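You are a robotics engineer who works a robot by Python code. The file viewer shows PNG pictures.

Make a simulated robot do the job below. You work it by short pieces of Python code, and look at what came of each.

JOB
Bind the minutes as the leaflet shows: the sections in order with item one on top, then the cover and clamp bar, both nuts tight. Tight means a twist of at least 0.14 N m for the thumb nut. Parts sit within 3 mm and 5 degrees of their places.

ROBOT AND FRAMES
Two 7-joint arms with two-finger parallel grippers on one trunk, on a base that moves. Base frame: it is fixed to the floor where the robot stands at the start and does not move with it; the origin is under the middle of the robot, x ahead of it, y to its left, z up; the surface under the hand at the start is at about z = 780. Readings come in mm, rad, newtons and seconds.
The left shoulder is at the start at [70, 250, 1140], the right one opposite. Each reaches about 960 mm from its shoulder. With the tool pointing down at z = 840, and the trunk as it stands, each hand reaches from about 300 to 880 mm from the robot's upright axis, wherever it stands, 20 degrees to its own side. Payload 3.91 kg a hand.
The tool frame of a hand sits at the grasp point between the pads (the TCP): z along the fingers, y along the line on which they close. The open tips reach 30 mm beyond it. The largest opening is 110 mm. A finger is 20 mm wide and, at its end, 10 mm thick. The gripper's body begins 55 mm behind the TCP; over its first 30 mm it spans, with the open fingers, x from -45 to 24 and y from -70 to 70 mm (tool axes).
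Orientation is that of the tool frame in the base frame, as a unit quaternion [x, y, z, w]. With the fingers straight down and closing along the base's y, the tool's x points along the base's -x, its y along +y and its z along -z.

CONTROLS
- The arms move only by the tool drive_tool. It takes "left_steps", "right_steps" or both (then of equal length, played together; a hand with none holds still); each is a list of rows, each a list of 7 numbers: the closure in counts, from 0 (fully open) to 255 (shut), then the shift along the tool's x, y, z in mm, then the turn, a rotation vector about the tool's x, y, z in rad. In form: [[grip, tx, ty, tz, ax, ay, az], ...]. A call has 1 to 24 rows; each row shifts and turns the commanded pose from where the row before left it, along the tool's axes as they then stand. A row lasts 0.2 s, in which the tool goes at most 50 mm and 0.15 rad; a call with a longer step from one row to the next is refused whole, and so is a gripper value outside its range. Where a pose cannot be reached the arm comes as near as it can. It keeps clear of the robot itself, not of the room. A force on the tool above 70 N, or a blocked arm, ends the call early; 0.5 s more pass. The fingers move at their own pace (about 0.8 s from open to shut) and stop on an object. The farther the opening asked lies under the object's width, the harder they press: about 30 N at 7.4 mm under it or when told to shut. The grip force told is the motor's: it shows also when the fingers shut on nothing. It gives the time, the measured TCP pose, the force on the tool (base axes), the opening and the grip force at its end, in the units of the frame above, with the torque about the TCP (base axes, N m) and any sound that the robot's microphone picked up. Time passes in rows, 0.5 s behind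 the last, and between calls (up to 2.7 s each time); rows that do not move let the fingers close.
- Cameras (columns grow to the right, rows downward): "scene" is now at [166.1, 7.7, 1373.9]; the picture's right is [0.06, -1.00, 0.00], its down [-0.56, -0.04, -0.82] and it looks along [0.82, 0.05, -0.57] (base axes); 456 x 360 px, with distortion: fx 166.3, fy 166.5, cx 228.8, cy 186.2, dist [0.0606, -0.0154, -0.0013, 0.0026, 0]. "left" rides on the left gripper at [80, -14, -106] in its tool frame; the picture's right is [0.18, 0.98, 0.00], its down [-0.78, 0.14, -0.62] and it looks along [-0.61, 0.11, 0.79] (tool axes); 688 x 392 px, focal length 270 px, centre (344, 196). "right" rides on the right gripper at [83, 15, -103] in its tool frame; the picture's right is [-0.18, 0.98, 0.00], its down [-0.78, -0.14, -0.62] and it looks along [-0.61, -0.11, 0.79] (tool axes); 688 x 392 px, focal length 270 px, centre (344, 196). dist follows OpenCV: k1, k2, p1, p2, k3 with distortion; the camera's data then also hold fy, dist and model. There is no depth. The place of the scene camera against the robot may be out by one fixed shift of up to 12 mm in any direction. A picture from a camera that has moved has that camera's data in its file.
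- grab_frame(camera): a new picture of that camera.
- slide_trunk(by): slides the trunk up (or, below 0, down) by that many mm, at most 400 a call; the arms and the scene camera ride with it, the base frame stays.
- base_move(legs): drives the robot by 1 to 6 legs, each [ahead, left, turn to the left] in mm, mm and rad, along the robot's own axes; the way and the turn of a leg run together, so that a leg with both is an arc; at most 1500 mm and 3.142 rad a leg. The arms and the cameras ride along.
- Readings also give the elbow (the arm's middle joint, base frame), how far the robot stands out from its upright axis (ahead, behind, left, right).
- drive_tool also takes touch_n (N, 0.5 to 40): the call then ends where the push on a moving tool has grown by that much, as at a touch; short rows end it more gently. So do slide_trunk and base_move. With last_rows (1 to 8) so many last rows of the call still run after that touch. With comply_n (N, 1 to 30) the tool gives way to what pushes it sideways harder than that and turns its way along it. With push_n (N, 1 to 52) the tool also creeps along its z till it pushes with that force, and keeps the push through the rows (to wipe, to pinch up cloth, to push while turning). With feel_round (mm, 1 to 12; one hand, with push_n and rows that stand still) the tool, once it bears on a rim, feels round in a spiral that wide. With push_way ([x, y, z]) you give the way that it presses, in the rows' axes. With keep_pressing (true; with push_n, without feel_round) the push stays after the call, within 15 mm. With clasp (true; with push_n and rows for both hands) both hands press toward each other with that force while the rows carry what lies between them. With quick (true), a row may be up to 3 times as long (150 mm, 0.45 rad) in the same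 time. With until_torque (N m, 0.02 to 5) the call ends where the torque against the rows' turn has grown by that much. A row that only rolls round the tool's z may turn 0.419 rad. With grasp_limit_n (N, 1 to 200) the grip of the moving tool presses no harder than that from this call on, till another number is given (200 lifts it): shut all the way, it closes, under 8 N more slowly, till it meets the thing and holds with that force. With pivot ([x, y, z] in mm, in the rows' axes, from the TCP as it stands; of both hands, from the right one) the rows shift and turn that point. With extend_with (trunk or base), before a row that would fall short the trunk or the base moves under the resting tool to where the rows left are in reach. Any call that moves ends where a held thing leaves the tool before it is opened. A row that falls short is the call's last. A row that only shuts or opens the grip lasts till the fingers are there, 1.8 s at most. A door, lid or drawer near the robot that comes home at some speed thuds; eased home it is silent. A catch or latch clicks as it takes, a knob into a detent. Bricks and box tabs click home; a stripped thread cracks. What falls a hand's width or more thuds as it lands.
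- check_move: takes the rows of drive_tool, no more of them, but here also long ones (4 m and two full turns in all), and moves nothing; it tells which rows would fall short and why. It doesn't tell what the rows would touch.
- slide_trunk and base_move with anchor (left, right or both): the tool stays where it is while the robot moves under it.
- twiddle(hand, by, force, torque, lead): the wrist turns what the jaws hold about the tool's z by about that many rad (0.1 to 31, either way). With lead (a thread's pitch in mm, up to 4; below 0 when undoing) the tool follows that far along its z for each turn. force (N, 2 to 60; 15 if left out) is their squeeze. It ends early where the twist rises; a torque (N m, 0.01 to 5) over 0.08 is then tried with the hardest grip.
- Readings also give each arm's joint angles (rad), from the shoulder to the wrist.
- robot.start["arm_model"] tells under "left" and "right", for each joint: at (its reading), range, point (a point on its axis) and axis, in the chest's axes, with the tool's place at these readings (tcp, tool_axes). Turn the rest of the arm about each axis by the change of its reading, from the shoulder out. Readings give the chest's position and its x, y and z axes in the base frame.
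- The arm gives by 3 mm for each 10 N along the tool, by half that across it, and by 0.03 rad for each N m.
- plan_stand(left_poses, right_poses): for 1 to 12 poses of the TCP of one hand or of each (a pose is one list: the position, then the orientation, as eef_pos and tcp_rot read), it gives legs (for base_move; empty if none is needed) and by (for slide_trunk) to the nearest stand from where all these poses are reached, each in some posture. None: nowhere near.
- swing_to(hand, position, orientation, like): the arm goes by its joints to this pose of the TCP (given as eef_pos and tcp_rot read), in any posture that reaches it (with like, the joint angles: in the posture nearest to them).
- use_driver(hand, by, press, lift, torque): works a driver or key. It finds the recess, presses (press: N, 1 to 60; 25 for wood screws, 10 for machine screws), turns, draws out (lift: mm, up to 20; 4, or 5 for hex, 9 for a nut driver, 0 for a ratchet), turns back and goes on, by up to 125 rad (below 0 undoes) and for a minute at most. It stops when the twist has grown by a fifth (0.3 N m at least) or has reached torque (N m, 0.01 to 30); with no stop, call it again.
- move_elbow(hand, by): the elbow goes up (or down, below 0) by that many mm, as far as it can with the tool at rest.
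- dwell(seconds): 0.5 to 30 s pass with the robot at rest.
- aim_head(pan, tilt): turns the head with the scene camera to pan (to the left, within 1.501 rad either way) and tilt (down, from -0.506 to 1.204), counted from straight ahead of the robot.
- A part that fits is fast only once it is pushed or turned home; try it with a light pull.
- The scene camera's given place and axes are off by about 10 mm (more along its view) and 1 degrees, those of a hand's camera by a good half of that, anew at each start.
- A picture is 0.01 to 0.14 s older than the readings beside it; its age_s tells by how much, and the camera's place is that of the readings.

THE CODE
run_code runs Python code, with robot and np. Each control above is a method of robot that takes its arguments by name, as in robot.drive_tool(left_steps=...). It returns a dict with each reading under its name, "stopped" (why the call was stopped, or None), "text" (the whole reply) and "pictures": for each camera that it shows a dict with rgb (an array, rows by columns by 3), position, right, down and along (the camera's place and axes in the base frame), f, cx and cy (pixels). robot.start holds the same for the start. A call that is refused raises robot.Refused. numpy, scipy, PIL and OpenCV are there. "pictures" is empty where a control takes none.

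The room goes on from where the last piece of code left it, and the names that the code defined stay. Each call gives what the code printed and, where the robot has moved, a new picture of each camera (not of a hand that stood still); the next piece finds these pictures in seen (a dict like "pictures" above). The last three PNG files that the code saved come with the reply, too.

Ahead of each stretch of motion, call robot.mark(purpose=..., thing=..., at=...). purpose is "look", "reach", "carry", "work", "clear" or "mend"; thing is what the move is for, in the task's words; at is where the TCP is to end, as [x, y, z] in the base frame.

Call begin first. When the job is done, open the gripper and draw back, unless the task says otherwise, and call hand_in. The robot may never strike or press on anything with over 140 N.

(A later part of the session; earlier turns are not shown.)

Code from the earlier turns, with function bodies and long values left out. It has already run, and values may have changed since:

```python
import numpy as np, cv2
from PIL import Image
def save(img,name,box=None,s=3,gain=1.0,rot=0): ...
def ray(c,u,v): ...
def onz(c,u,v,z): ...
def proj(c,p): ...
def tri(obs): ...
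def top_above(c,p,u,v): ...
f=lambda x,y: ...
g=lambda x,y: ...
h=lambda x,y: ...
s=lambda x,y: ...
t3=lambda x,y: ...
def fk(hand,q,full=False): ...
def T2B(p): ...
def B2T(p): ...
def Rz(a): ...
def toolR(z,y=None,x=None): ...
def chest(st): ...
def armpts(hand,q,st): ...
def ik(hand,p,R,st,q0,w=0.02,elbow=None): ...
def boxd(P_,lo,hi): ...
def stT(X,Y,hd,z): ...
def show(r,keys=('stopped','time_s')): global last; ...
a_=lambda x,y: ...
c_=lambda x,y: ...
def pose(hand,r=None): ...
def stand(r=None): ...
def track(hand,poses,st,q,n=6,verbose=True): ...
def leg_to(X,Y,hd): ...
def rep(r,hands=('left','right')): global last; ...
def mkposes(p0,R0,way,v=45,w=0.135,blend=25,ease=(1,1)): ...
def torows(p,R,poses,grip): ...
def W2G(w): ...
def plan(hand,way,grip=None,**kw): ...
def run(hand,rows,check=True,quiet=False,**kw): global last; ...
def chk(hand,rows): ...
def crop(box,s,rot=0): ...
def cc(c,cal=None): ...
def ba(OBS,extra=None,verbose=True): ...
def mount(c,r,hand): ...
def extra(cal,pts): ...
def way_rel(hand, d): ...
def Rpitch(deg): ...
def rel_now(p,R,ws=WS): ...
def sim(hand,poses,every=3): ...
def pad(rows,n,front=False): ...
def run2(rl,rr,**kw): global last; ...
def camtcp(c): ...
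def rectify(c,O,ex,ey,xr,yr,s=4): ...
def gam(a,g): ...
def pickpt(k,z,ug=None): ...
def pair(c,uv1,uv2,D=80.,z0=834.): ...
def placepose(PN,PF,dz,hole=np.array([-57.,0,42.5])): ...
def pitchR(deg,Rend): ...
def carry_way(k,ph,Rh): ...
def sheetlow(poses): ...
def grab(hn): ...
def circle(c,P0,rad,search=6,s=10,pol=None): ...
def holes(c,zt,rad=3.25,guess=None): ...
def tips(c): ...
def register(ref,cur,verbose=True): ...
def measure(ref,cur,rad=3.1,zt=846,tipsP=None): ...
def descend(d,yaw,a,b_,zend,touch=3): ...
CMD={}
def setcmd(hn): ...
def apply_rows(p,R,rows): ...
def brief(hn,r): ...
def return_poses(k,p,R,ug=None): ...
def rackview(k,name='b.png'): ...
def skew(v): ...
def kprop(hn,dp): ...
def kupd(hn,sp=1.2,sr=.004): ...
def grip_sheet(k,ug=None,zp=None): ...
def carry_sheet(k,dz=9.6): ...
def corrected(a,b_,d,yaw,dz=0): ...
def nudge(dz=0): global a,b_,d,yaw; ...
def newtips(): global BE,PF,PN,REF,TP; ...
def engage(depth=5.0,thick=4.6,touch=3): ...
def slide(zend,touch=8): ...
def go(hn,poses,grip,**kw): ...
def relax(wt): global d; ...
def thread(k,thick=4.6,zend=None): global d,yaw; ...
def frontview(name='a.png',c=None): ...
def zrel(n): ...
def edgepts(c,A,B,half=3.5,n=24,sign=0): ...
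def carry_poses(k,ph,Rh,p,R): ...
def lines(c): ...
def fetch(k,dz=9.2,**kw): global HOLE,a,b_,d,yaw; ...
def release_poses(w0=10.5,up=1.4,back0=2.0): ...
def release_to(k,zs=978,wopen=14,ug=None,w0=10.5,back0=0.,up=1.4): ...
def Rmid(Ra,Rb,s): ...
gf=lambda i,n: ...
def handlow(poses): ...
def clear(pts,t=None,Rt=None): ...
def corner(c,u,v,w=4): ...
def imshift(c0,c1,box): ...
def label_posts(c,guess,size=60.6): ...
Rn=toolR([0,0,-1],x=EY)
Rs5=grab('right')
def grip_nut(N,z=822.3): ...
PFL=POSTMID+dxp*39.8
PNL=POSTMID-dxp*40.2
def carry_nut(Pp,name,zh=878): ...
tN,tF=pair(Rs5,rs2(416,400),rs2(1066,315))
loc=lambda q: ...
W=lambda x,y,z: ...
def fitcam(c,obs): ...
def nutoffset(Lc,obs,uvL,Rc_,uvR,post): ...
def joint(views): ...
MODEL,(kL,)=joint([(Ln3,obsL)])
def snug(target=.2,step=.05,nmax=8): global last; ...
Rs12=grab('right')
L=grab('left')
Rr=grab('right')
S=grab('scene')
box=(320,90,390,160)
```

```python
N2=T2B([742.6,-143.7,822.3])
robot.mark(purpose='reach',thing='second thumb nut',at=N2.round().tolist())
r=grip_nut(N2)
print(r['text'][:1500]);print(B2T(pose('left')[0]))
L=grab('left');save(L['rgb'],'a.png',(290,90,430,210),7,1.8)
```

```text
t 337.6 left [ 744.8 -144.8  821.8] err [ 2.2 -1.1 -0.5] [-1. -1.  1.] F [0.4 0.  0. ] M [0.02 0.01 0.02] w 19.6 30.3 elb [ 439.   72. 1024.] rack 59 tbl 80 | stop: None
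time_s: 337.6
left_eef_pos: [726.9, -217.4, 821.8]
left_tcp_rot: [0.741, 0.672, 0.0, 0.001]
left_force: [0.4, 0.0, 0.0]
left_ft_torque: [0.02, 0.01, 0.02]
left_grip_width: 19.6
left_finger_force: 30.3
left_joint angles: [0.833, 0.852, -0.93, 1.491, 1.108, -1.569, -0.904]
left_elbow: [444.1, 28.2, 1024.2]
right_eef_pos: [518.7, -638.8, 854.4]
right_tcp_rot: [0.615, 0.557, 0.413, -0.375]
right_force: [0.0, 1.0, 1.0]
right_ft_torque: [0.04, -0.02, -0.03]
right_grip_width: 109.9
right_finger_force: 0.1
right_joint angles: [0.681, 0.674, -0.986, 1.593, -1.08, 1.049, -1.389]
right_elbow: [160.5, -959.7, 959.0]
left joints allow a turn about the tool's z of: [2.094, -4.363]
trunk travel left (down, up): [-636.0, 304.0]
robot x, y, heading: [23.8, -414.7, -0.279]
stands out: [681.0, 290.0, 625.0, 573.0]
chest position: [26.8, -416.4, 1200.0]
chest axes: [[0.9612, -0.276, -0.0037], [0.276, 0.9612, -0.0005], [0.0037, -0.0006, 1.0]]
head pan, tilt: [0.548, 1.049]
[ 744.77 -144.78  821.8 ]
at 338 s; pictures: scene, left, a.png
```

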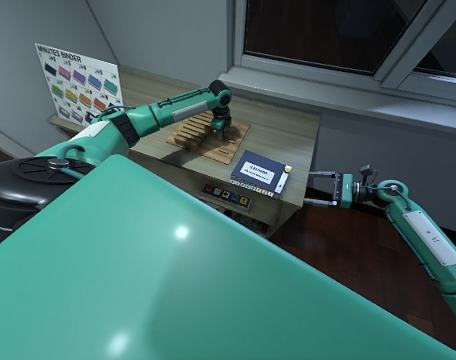

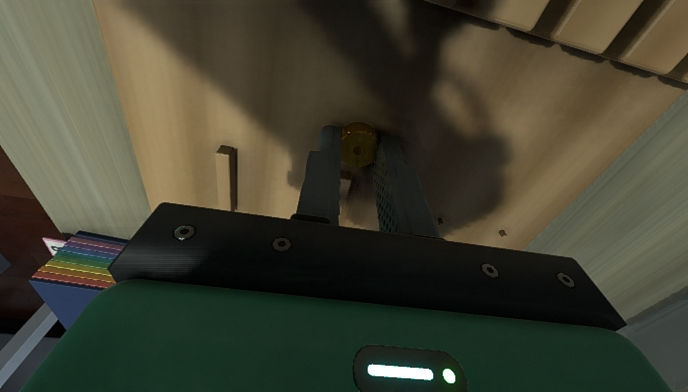

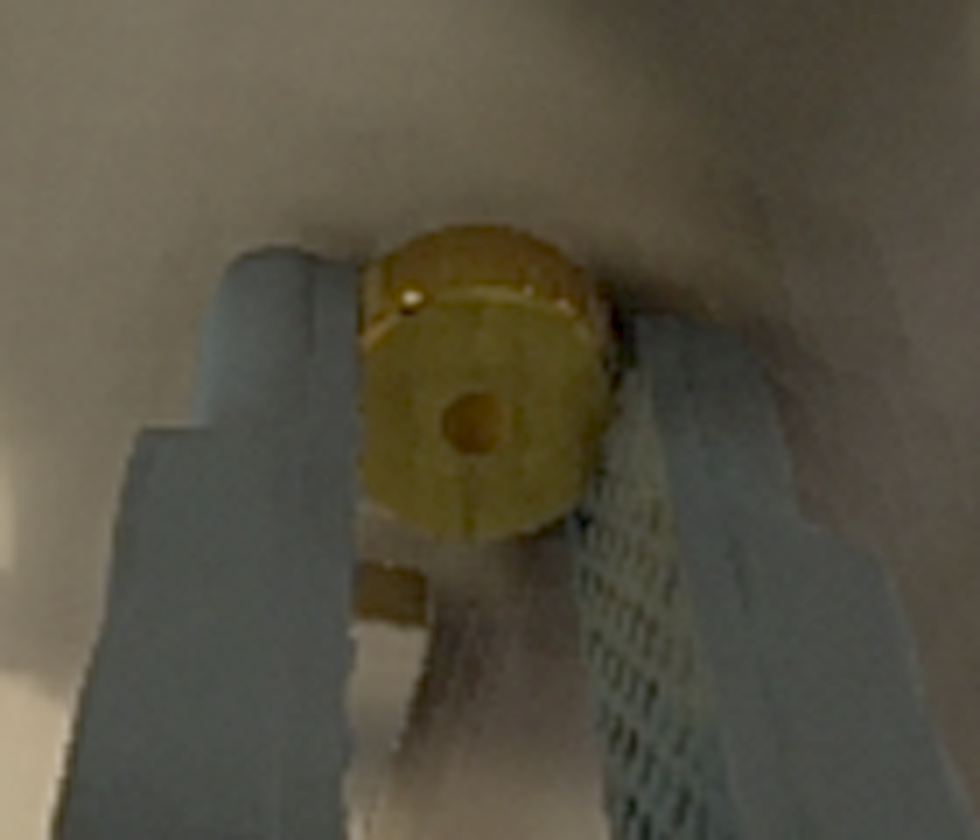

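```python
PN2=T2B([554.5,-468.1,855])
r=carry_nut(PN2,'second thumb nut',880)
print(B2T(pose('left')[0]), r['left_joint angles'])
Ln2=grab('left');Rn2=grab('right')
box_l=(270,70,470,230);save(Ln2['rgb'],'a.png',box_l,6,1.6);box_r=(250,20,470,130);save(Rn2['rgb'],'b.png',box_r,6,1.2)
```

```text
t 341.5 left [ 554.1 -466.2  881.3] err [-0.4  1.9  1.3] [-0. -0.  1.] F [-0.4  0.2  0.2] M [-0.05 -0.02  0.03] w 19.6 29.7 elb [ 521. -103. 1013.] rack 144 tbl 140 | stop: None
[ 554.09 -466.21  881.3 ] [1.031, 0.396, -1.29, 1.873, 1.105, -1.758, -0.03]
at 341 s; pictures: scene, left, a.png, b.png
```

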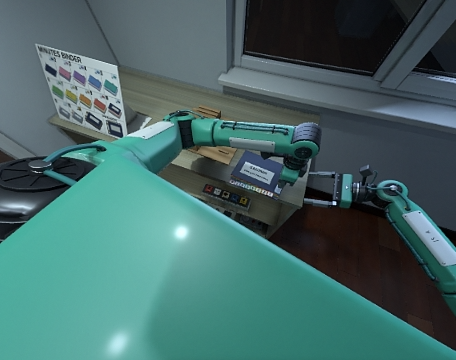

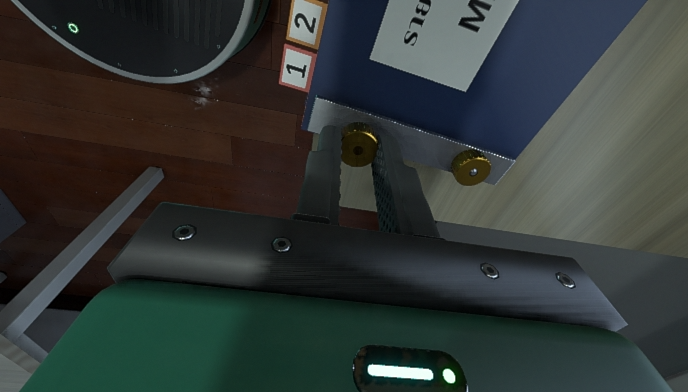

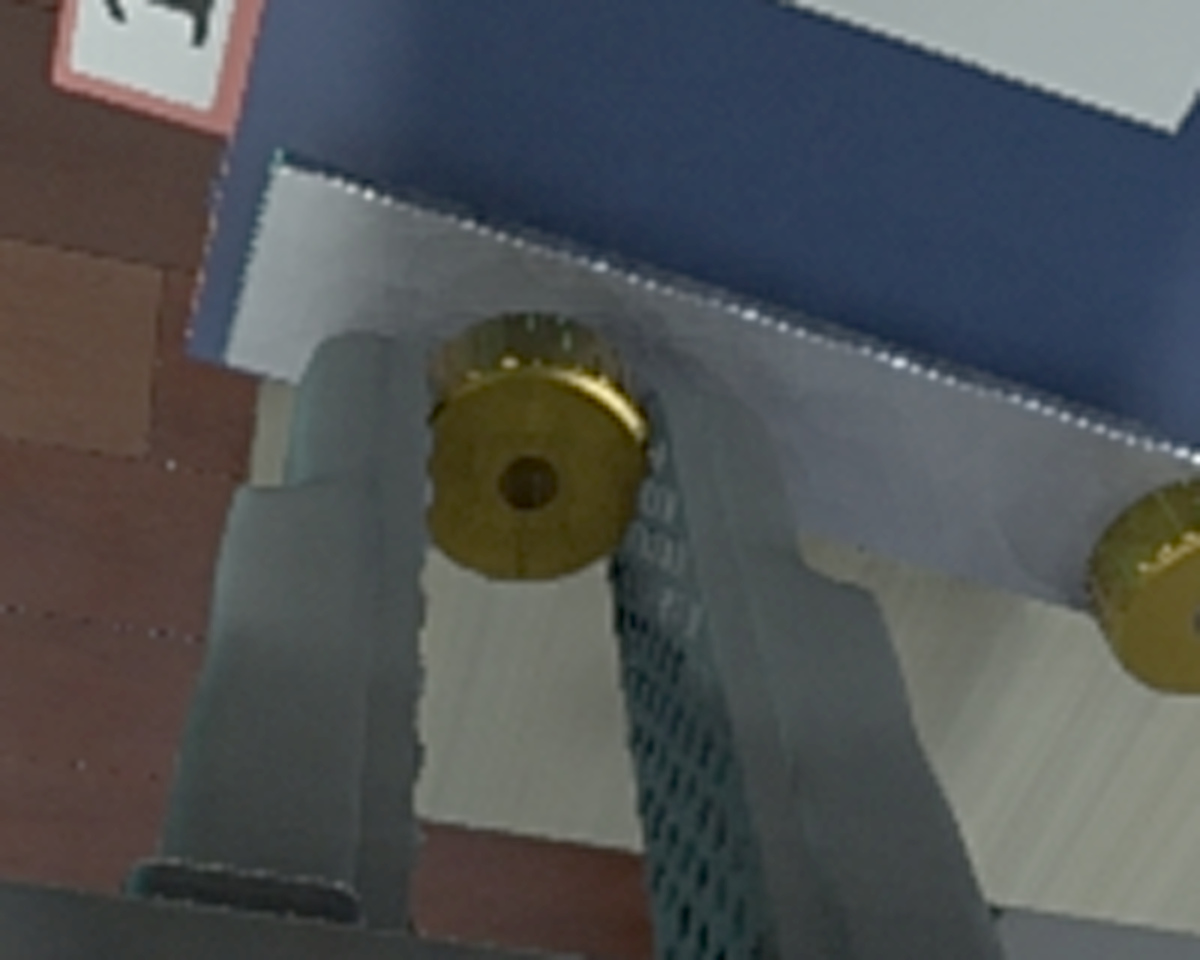

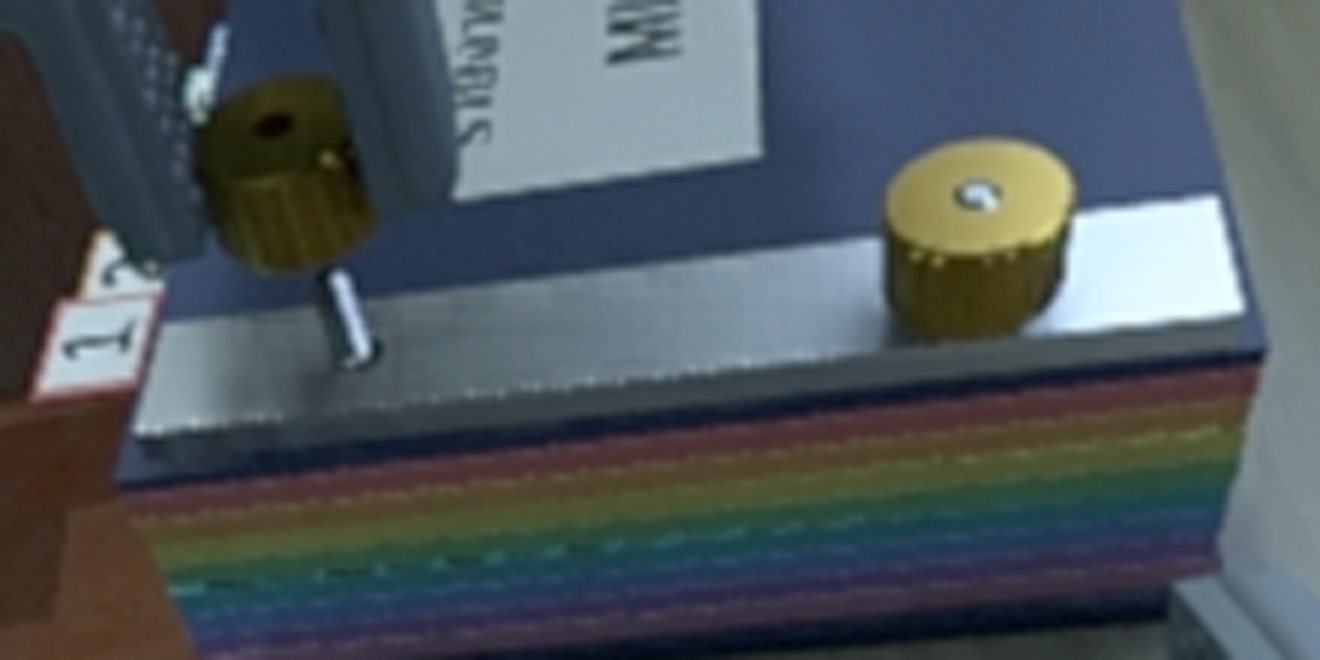

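```python
box_l2=(440,60,540,200);save(Ln2['rgb'],'a.png',box_l2,8,1.6)
box_r2=(275,25,335,95);save(Rn2['rgb'],'b.png',box_r2,14,1.6)
save(Rs12['rgb'],'c.png',box_r2,14,1.6)
for k_,v in MODEL.items(): print(k_,proj(cc(Ln2),v).round(1),proj(cc(Rs5),v).round(1))
```

```text
ni [313.4  89.8] [274.7  73.9]
no [304.8 124.7] [269.6  92. ]
fi [517.3 156.6] [451.1  52.1]
fo [495.7 182.1] [455.4  71.4]
hN [356.5 122.9] [307.5  78.6]
hF [468.8 158.1] [410.6  66.5]
tN [357.6 132. ] [303.7  66. ]
tF [475.6 167.6] [411.9  52. ]
labF [466.2  85.9] [375.2  45.4]
labN [366.5  53.1] [306.  56.]
at 341 s; pictures: a.png, b.png, c.png
```

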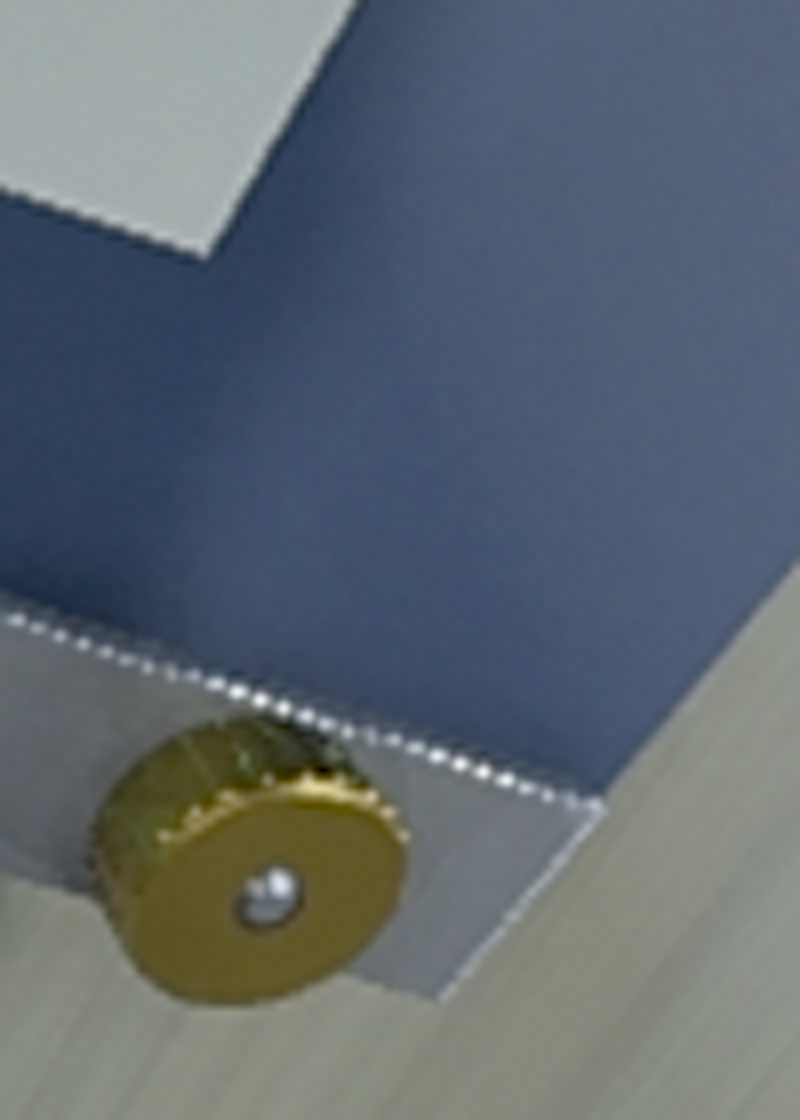

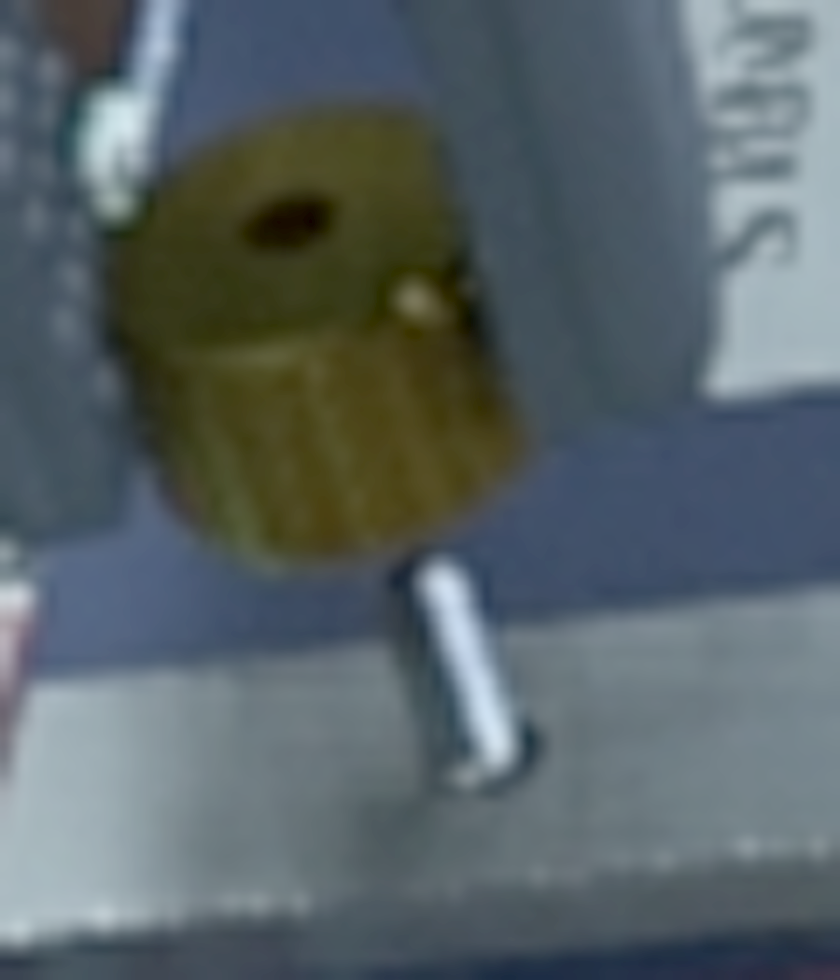

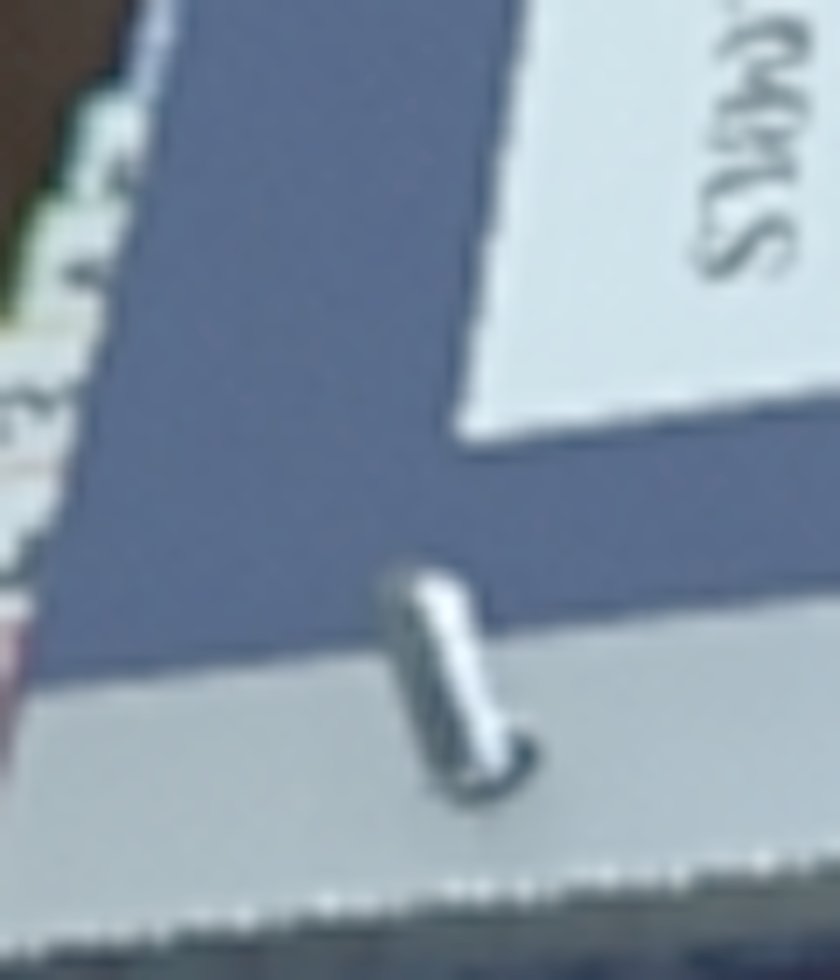

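```python
a1=crop(box_l,6);a2=crop(box_l2,8);b1=crop(box_r2,14)
obs={'ni':a1(280,163),'no':a1(225,362),'fi':a2(606,803),'fo':a2(442,1000),'tF':a2(268,897),'labF':a2(207,260)}
print({k:np.round(v,1) for k,v in obs.items()})
dv,kk=nutoffset(Ln2,obs,a1(528,483),Rn2,b1(290,220),tN)
print('tip px',b1(428,580),'hole',b1(483,765), 'model',proj(cc(Rs5),tN),proj(cc(Rs5),MODEL['hN']))
# alternative with tip directly
Pn,e=tri([(cc(kk),*a1(528,483)),(cc(Rs5),*(np.array(b1(290,220))-(np.array(b1(428,580))-proj(cc(Rs5),tN))))]);print(B2T(tN-Pn),e)
print(B2T(CMD['left'][0]),B2T(pose('left')[0]))
```

```text
{'ni': array([316.2,  96.7]), 'no': array([307. , 129.8]), 'fi': array([515.2, 159.9]), 'fo': array([494.8, 184.5]), 'tF': array([473. , 171.6]), 'labF': array([465.4,  92. ])}
fit [-1.53  4.77  1.53] [-4.  0. -3.] res px [-0.3 -0.3  0.3  0.1 -0.1  0.3 -0.6  0.3  1.2 -0.4 -0.5  0. ]
obs shift [ 0.91 -0.54] [ 0.48 -0.16]
nut top [ 552.86 -463.15  856.56] [0.4, 0.4] to post [  1.57  -2.09 -18.65]
tip px (305.07142857142856, 65.92857142857143) hole (309.0, 79.14285714285714) model [303.83  66.17] [307.48  78.59]
[  1.67  -2.19 -18.86] [0.3, 0.3]
[ 554.36 -467.55  880.44] [ 554.09 -466.21  881.3 ]
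at 341 s; pictures: none, as the robot has not moved
```

```python
pm,Rm=pose('left');tg=pm+np.array([dv[0],dv[1],0]);print('target',B2T(tg))
p,R=CMD['left'];err=pm-p
c=np.array([*(tg-0.5*err)[:2],0])
robot.mark(purpose='carry',thing='second thumb nut',at=[*tg[:2].round().tolist(),870])
poses=[(np.array([*(0.35*p[:2]+0.65*c[:2]),879.2]),Rn),(np.array([*c[:2],878]),Rn),(np.array([*c[:2],877]),Rn)]
r=go('left',poses,255,touch_n=3)
pm2=pose('left')[0];print('left to go',B2T(tg-pm2))
Ln3=grab('left');Rn3=grab('right')
save(Ln3['rgb'],'a.png',box_l,6,1.6);save(Rn3['rgb'],'b.png',box_r2,14,1.6)
```

```text
target [ 555.66 -468.3   881.3 ]
t 342.4 left [ 557.  -467.5  876.5] err [ 1.2  1.4 -0.5] [1. 1. 1.] F [ 0.4 -1.7 -0.8] M [0.   0.   0.03] w 19.6 30.3 elb [ 525. -101. 1013.] rack 143 tbl 135 | stop: None
left to go [-1.37 -0.77  4.8 ]
at 342 s; pictures: scene, left, a.png, b.png
```

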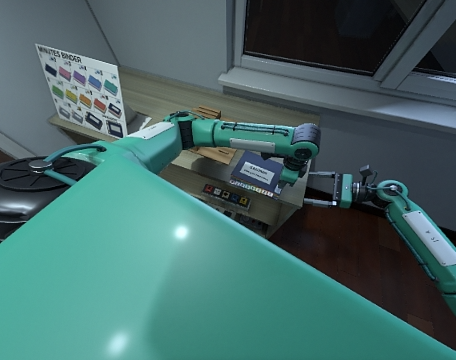

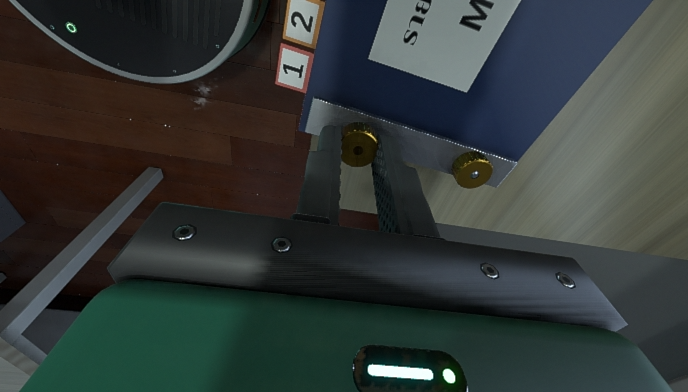

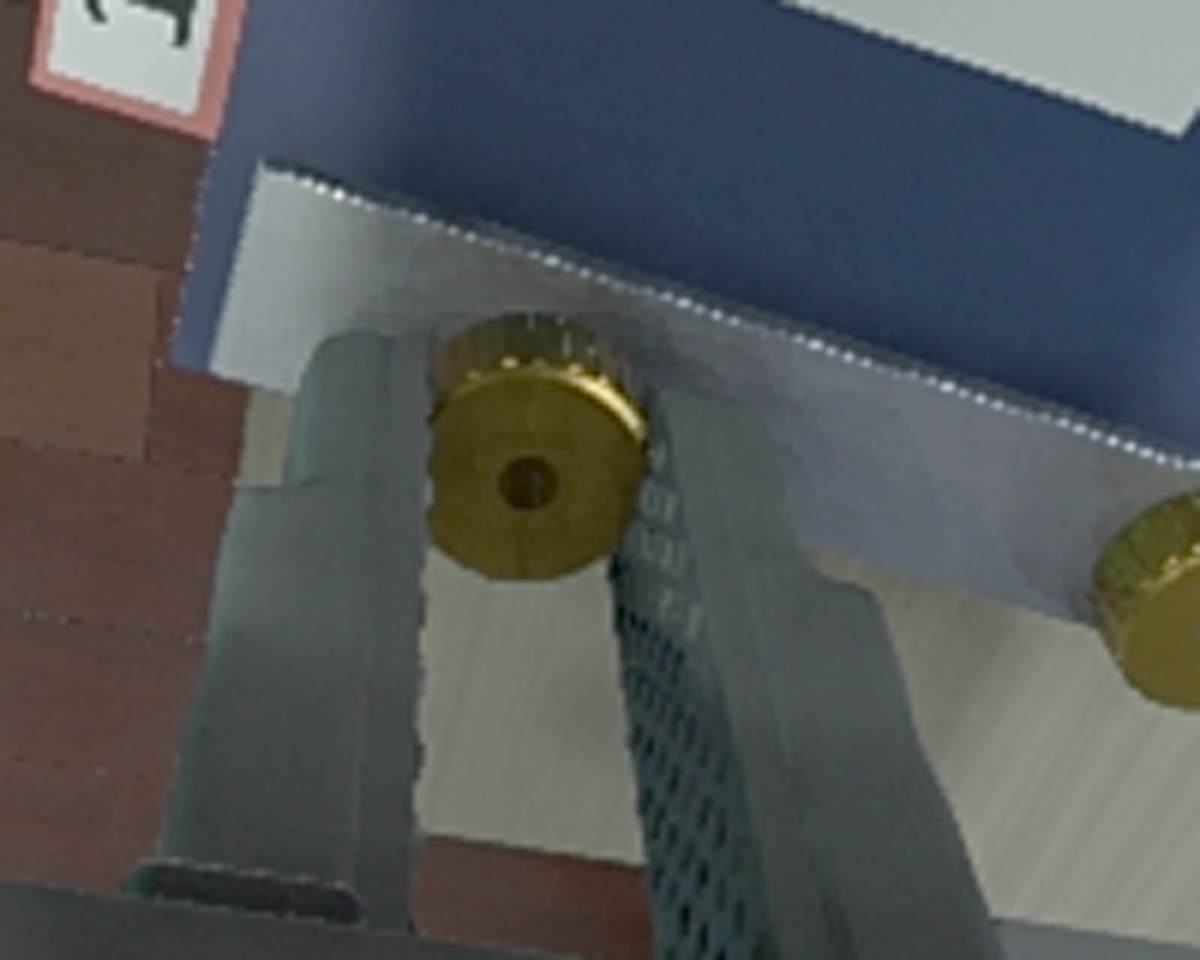

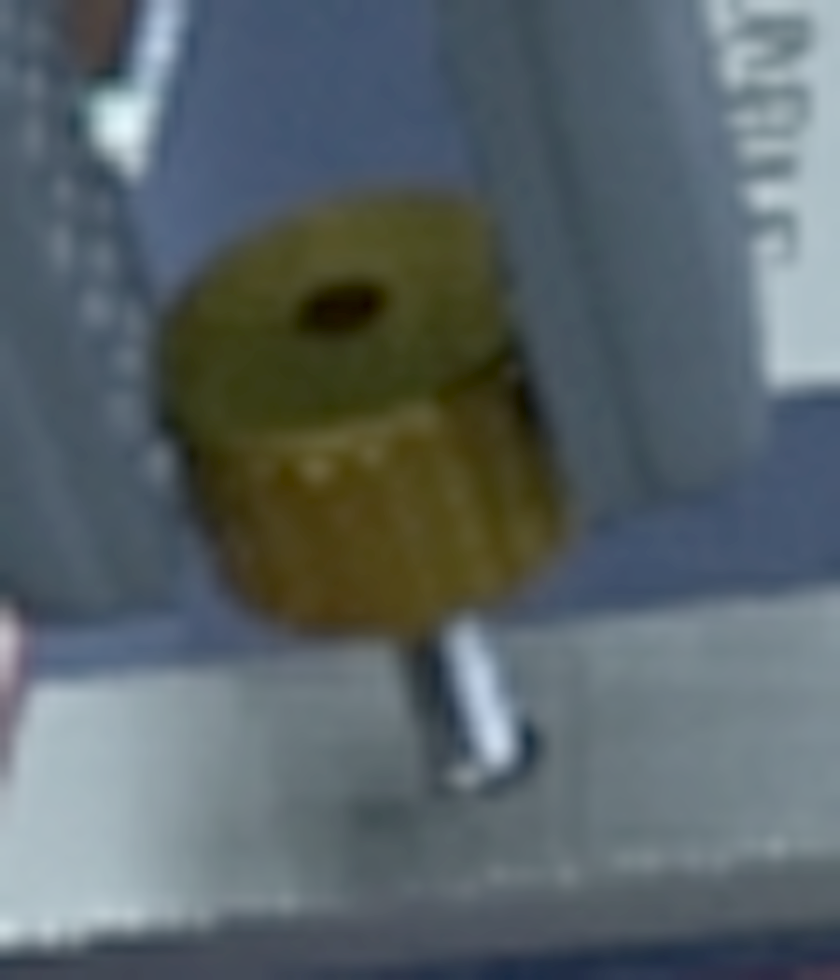

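```python
def track(c0,c1,uv,h=7):
    u,v=np.round(uv).astype(int)
    g=lambda c:cv2.GaussianBlur(c['rgb'].astype(np.float32),(0,0),.7)
    A=g(c0)[v-h:v+h+1,u-h:u+h+1];B=g(c1)[v-h-8:v+h+9,u-h-8:u+h+9]
    m=cv2.matchTemplate(B,A,cv2.TM_CCOEFF_NORMED);j,i=np.unravel_index(m.argmax(),m.shape)
    sub=lambda a,b,c_:0.5*(a-c_)/(a-2*b+c_)
    return np.array(uv)+[i-8+sub(m[j,i-1],m[j,i],m[j,i+1]),j-8+sub(m[j-1,i],m[j,i],m[j+1,i])]
obs3={k:track(Ln2,Ln3,v,6) for k,v in obs.items()}
print({k:np.round(v,1) for k,v in obs3.items()},a1(263,163),a1(208,372))
dv3,kk3=nutoffset(Ln3,obs3,a1(528,483),Rn3,b1(341,306),tN)
```

```text
{'ni': array([313.4,  97.1]), 'no': array([304.4, 131.3]), 'fi': array([517.3, 161.8]), 'fo': array([496.6, 186.7]), 'tF': array([474.3, 174. ]), 'labF': array([466.5,  92.7])} (313.3333333333333, 96.66666666666667) (304.1666666666667, 131.5)
fit [-2.59  4.97  2.01] [-4.  2. -4.] res px [-0.2 -0.1  0.3  0.1 -0.   0.3 -0.9  0.5  1.2 -0.4 -0.4 -0.2]
obs shift [ 0.91 -0.49] [ 0.55 -0.12]
nut top [ 554.12 -464.    852.33] [0.4, 0.4] to post [  0.31  -1.24 -14.42]
at 342 s; pictures: none, as the robot has not moved
```

```python
p,R=CMD['left'];c=p+T2B([0.1,-1.1,0])
poses=[(np.array([*c[:2],z]),Rn) for z in (876.2,875,873.8,872.6,871.4,870.2,869)]
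r=go('left',poses,255,touch_n=3)
print(r['text'].split('\n')[-3:])
Ln4=grab('left');Rn4=grab('right')
save(Ln4['rgb'],'a.png',box_l,6,1.6);save(Rn4['rgb'],'b.png',box_r2,14,1.6)
```

```text
t 344.3 left [ 555.1 -468.1  868.2] err [-1.1  1.6 -0.8] [-1.  1.  1.] F [-0.1 -0.9 -0.1] M [-0.02  0.05  0.02] w 19.6 30.1 elb [ 518. -102. 1010.] rack 141 tbl 127 | stop: None
['chest position: [25.8, -417.1, 1202.2]', 'chest axes: [[0.9611, -0.276, -0.0037], [0.276, 0.9611, 0.0007], [0.0034, -0.0017, 1.0]]', 'head pan, tilt: [0.548, 1.049]']
at 344 s; pictures: scene, left, a.png, b.png
```

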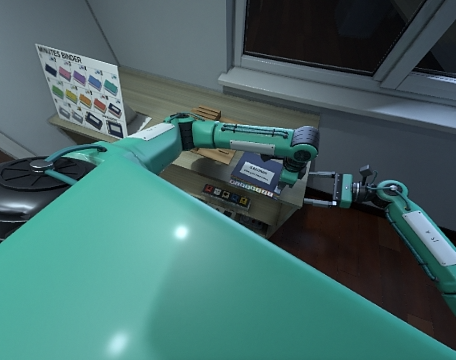

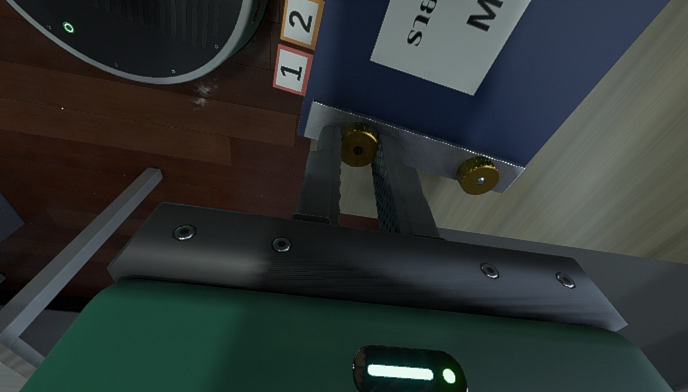

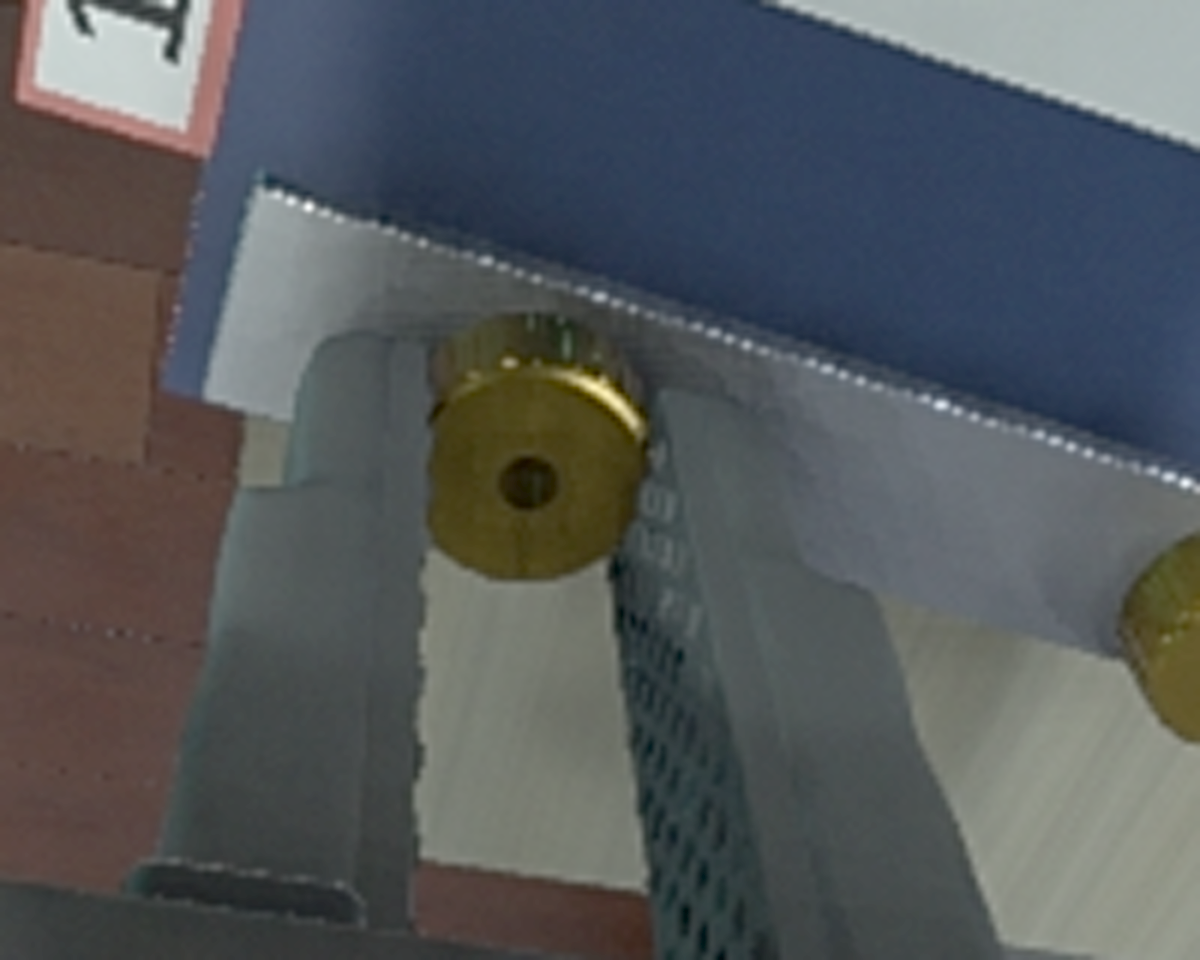

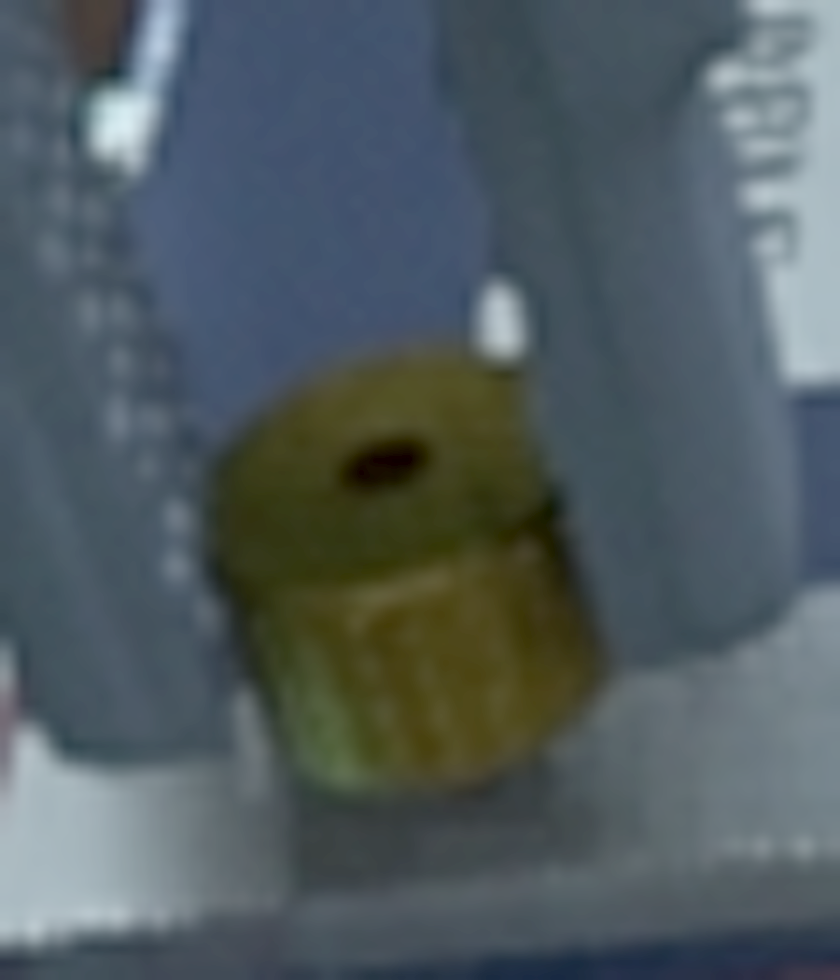

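```python
rows=[[255,0,0,0,0,0,a] for a in (.2,.4,.4,.4,.4,.4,.3)]
t=robot.check_move(left_steps=rows)['text'];print(t);print([l for l in r['text'].split('\n') if 'allow' in l or 'left_joint' in l])
if 'every row is in reach' in t:
    robot.mark(purpose='work',thing='second thumb nut',at=[*pose('left')[0][:2].round().tolist(),865])
    r=robot.drive_tool(left_steps=rows,push_n=4,until_torque=.12);last=r
    setcmd('left');print(r['text'][:700]);print(r['stopped'],B2T(pose('left')[0]))
    Rn5=grab('right');save(Rn5['rgb'],'b.png',box_r,6,1.4)
```

```text
every row is in reach
['left_joint angles: [1.018, 0.393, -1.302, 1.854, 1.087, -1.737, -0.04]', "left joints allow a turn about the tool's z of: [2.967, -3.142]"]
time_s: 346.3
left_eef_pos: [506.1, -520.6, 866.0]
left_tcp_rot: [0.87, -0.492, -0.003, -0.001]
left_force: [-2.4, 4.7, 3.5]
left_ft_torque: [0.2, 0.08, 0.03]
left_grip_width: 19.6
left_finger_force: 30.0
left_joint angles: [1.253, 0.422, -1.587, 1.85, 1.251, -1.515, -2.454]
left_elbow: [539.8, -149.5, 1085.3]
right_eef_pos: [519.2, -640.6, 855.3]
right_tcp_rot: [0.615, 0.557, 0.413, -0.375]
right_force: [0.6, 0.4, -0.4]
right_ft_torque: [0.0, -0.02, 0.0]
right_grip_width: 109.9
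right_finger_force: 0.1
right_joint angles: [0.681, 0.672, -0.986, 1.588, -1.08, 1.051, -1.393]
right_elbow: [160.9, -961.1, 957.2]
left joints allow a turn about the tool's z of: [0.524, -5.76]
trunk travel left (do
None [ 554.9  -468.24  866.  ]
at 346 s; pictures: scene, left, b.png
```

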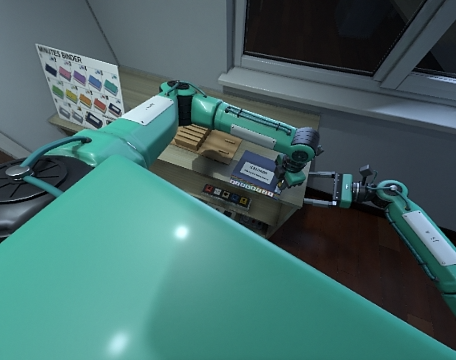

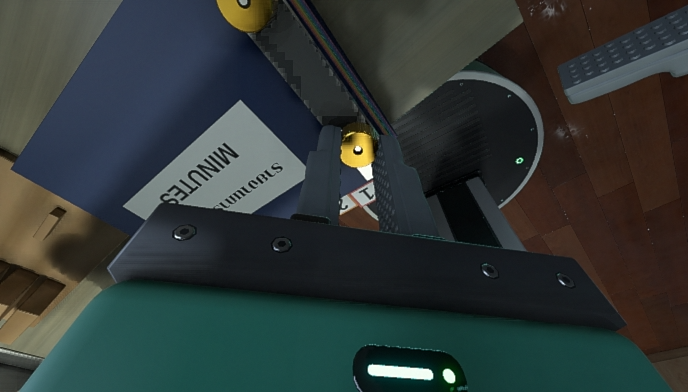

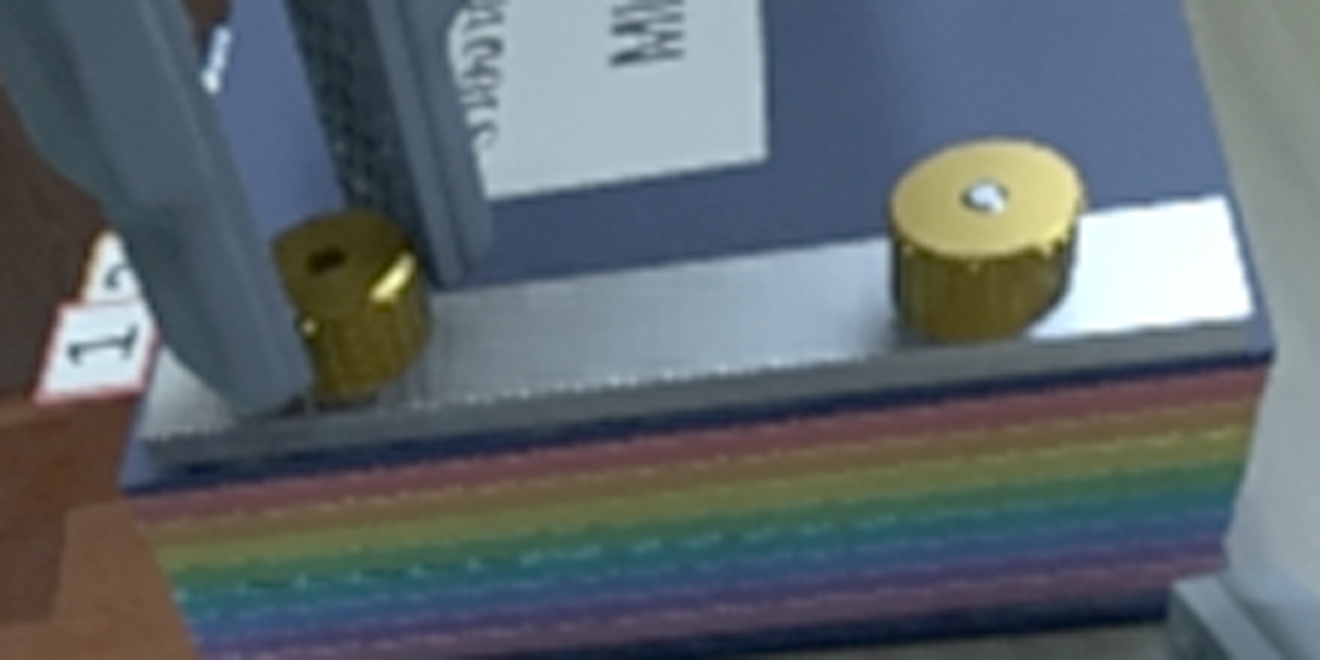

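```python
r=robot.twiddle(hand='left',by=31,force=15,torque=.2,lead=.8);last=r
setcmd('left');print(r['text']);print(r['stopped'],B2T(pose('left')[0]))
Rn6=grab('right');save(Rn6['rgb'],'b.png',box_r,6,1.4)
Ln6=grab('left');save(Ln6['rgb'],'a.png',box_l,6,1.4)
```

```text
time_s: 407.3
left_eef_pos: [508.4, -520.4, 861.5]
left_tcp_rot: [0.821, -0.571, -0.003, 0.003]
left_force: [0.4, 0.4, -0.2]
left_mean force: [-0.11, -0.26, -0.35]
left_ft_torque: [0.02, 0.01, 0.0]
left_grip_width: 31.8
left_finger_force: 0.1
left_joint angles: [1.185, 0.424, -1.511, 1.845, 1.208, -1.562, -2.669]
left_elbow: [530.1, -150.6, 1062.8]
right_eef_pos: [519.2, -641.0, 855.2]
right_tcp_rot: [0.615, 0.557, 0.413, -0.375]
right_force: [0.1, 0.1, 0.1]
right_mean force: [-0.15, 0.04, -0.02]
right_ft_torque: [0.01, -0.01, 0.03]
right_grip_width: 109.9
right_finger_force: 0.0
right_joint angles: [0.679, 0.672, -0.986, 1.59, -1.08, 1.049, -1.395]
right_elbow: [160.2, -959.6, 957.8]
trunk travel left (down, up): [-637.0, 303.0]
robot x, y, heading: [23.8, -414.7, -0.279]
stands out: [626.0, 290.0, 461.0, 574.0]
chest position: [26.6, -416.1, 1202.7]
chest axes: [[0.9612, -0.276, -0.0039], [0.276, 0.9612, 0.0005], [0.0036, -0.0016, 1.0]]
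head pan, tilt: [0.548, 1.049]
fingers rolled: 19.024
strokes: 7
None [ 557.16 -467.82  861.5 ]
at 407 s; pictures: scene, left, b.png, a.png
```

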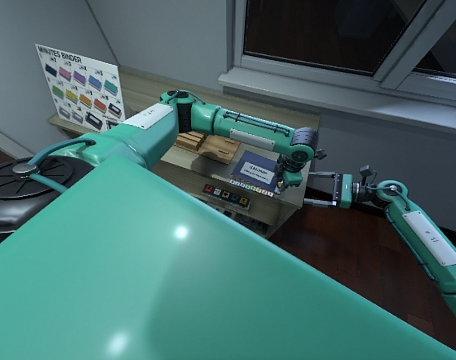

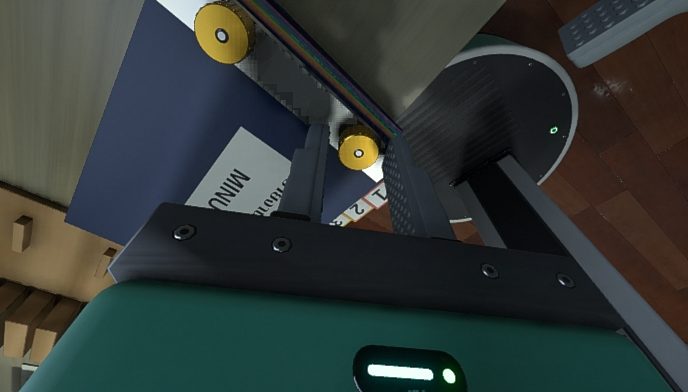

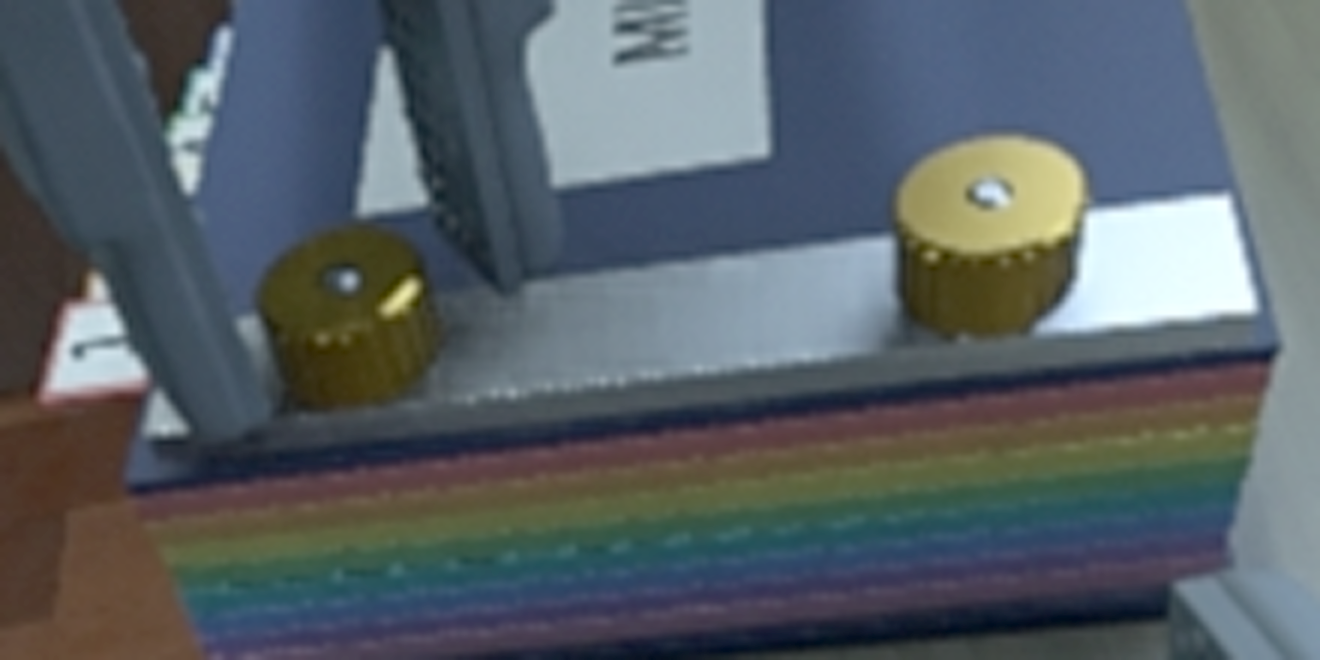

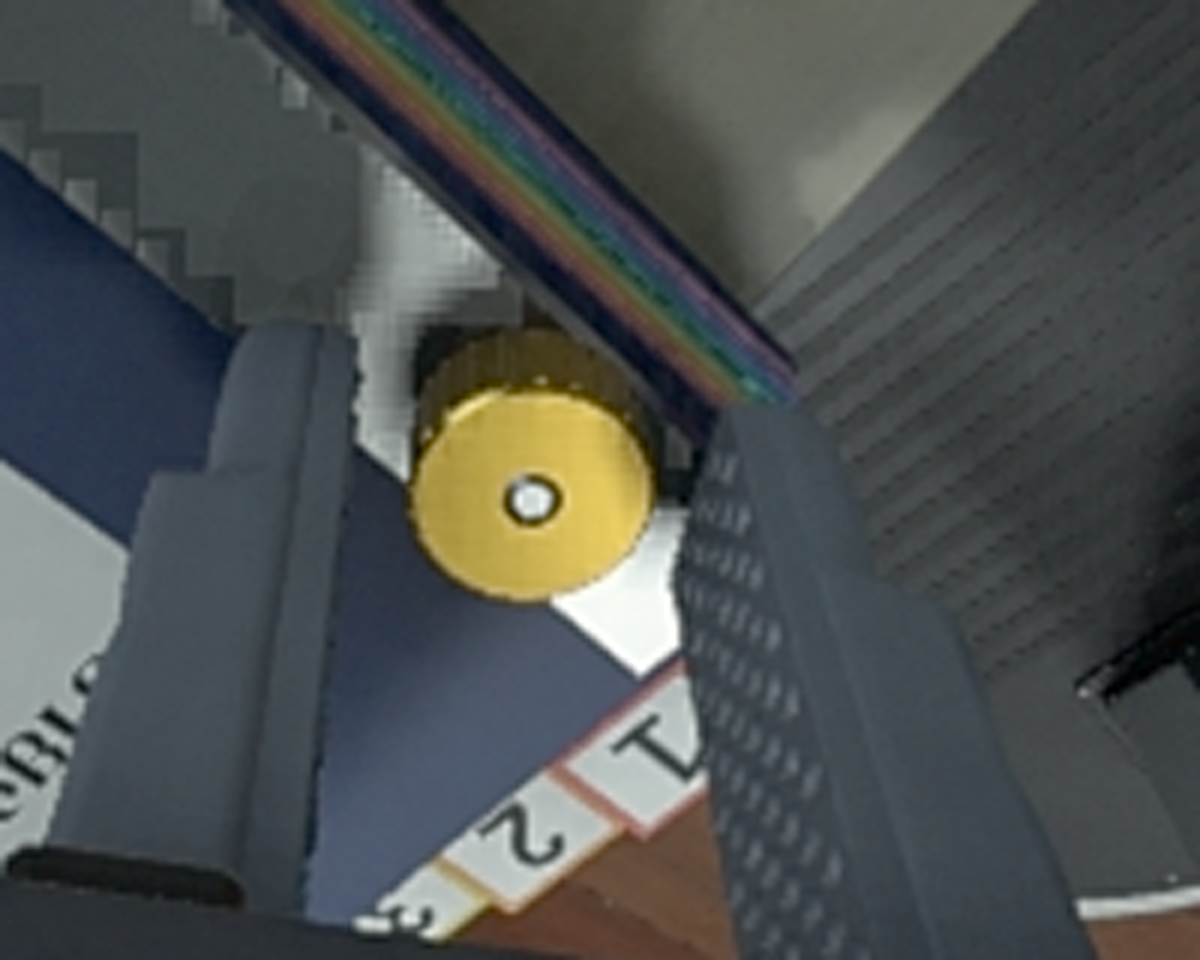

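```python
bx1=(285,48,333,96);bx2=(392,34,440,82)
up=lambda c,b,s=14,g=1.7:(255*(cv2.resize(c['rgb'][b[1]:b[3],b[0]:b[2]],None,fx=s,fy=s,interpolation=cv2.INTER_CUBIC)/255.)**(1/g)).astype(np.uint8)
Image.fromarray(np.hstack([up(Rn6,bx1),up(Rn6,bx2,g=1.1)])).save('b.png')
Image.fromarray(np.hstack([up(Ln6,(334,128,382,176),g=1),up(Ln6,(198,10,246,58),g=1)])).save('a.png')
Image.fromarray(np.hstack([up(Rn5,bx1),up(Rs12,bx1,g=1.1)])).save('c.png')
print(imshift(Rs12,Rn6,(262,108,330,140)),imshift(Rs12,Rn6,(400,86,462,112)))
```

```text
(array([ 1.57, -0.43], dtype=float32), 0.9536104442043507) (array([ 1.42, -0.83], dtype=float32), 0.9612978604244226)
at 407 s; pictures: b.png, a.png, c.png
```

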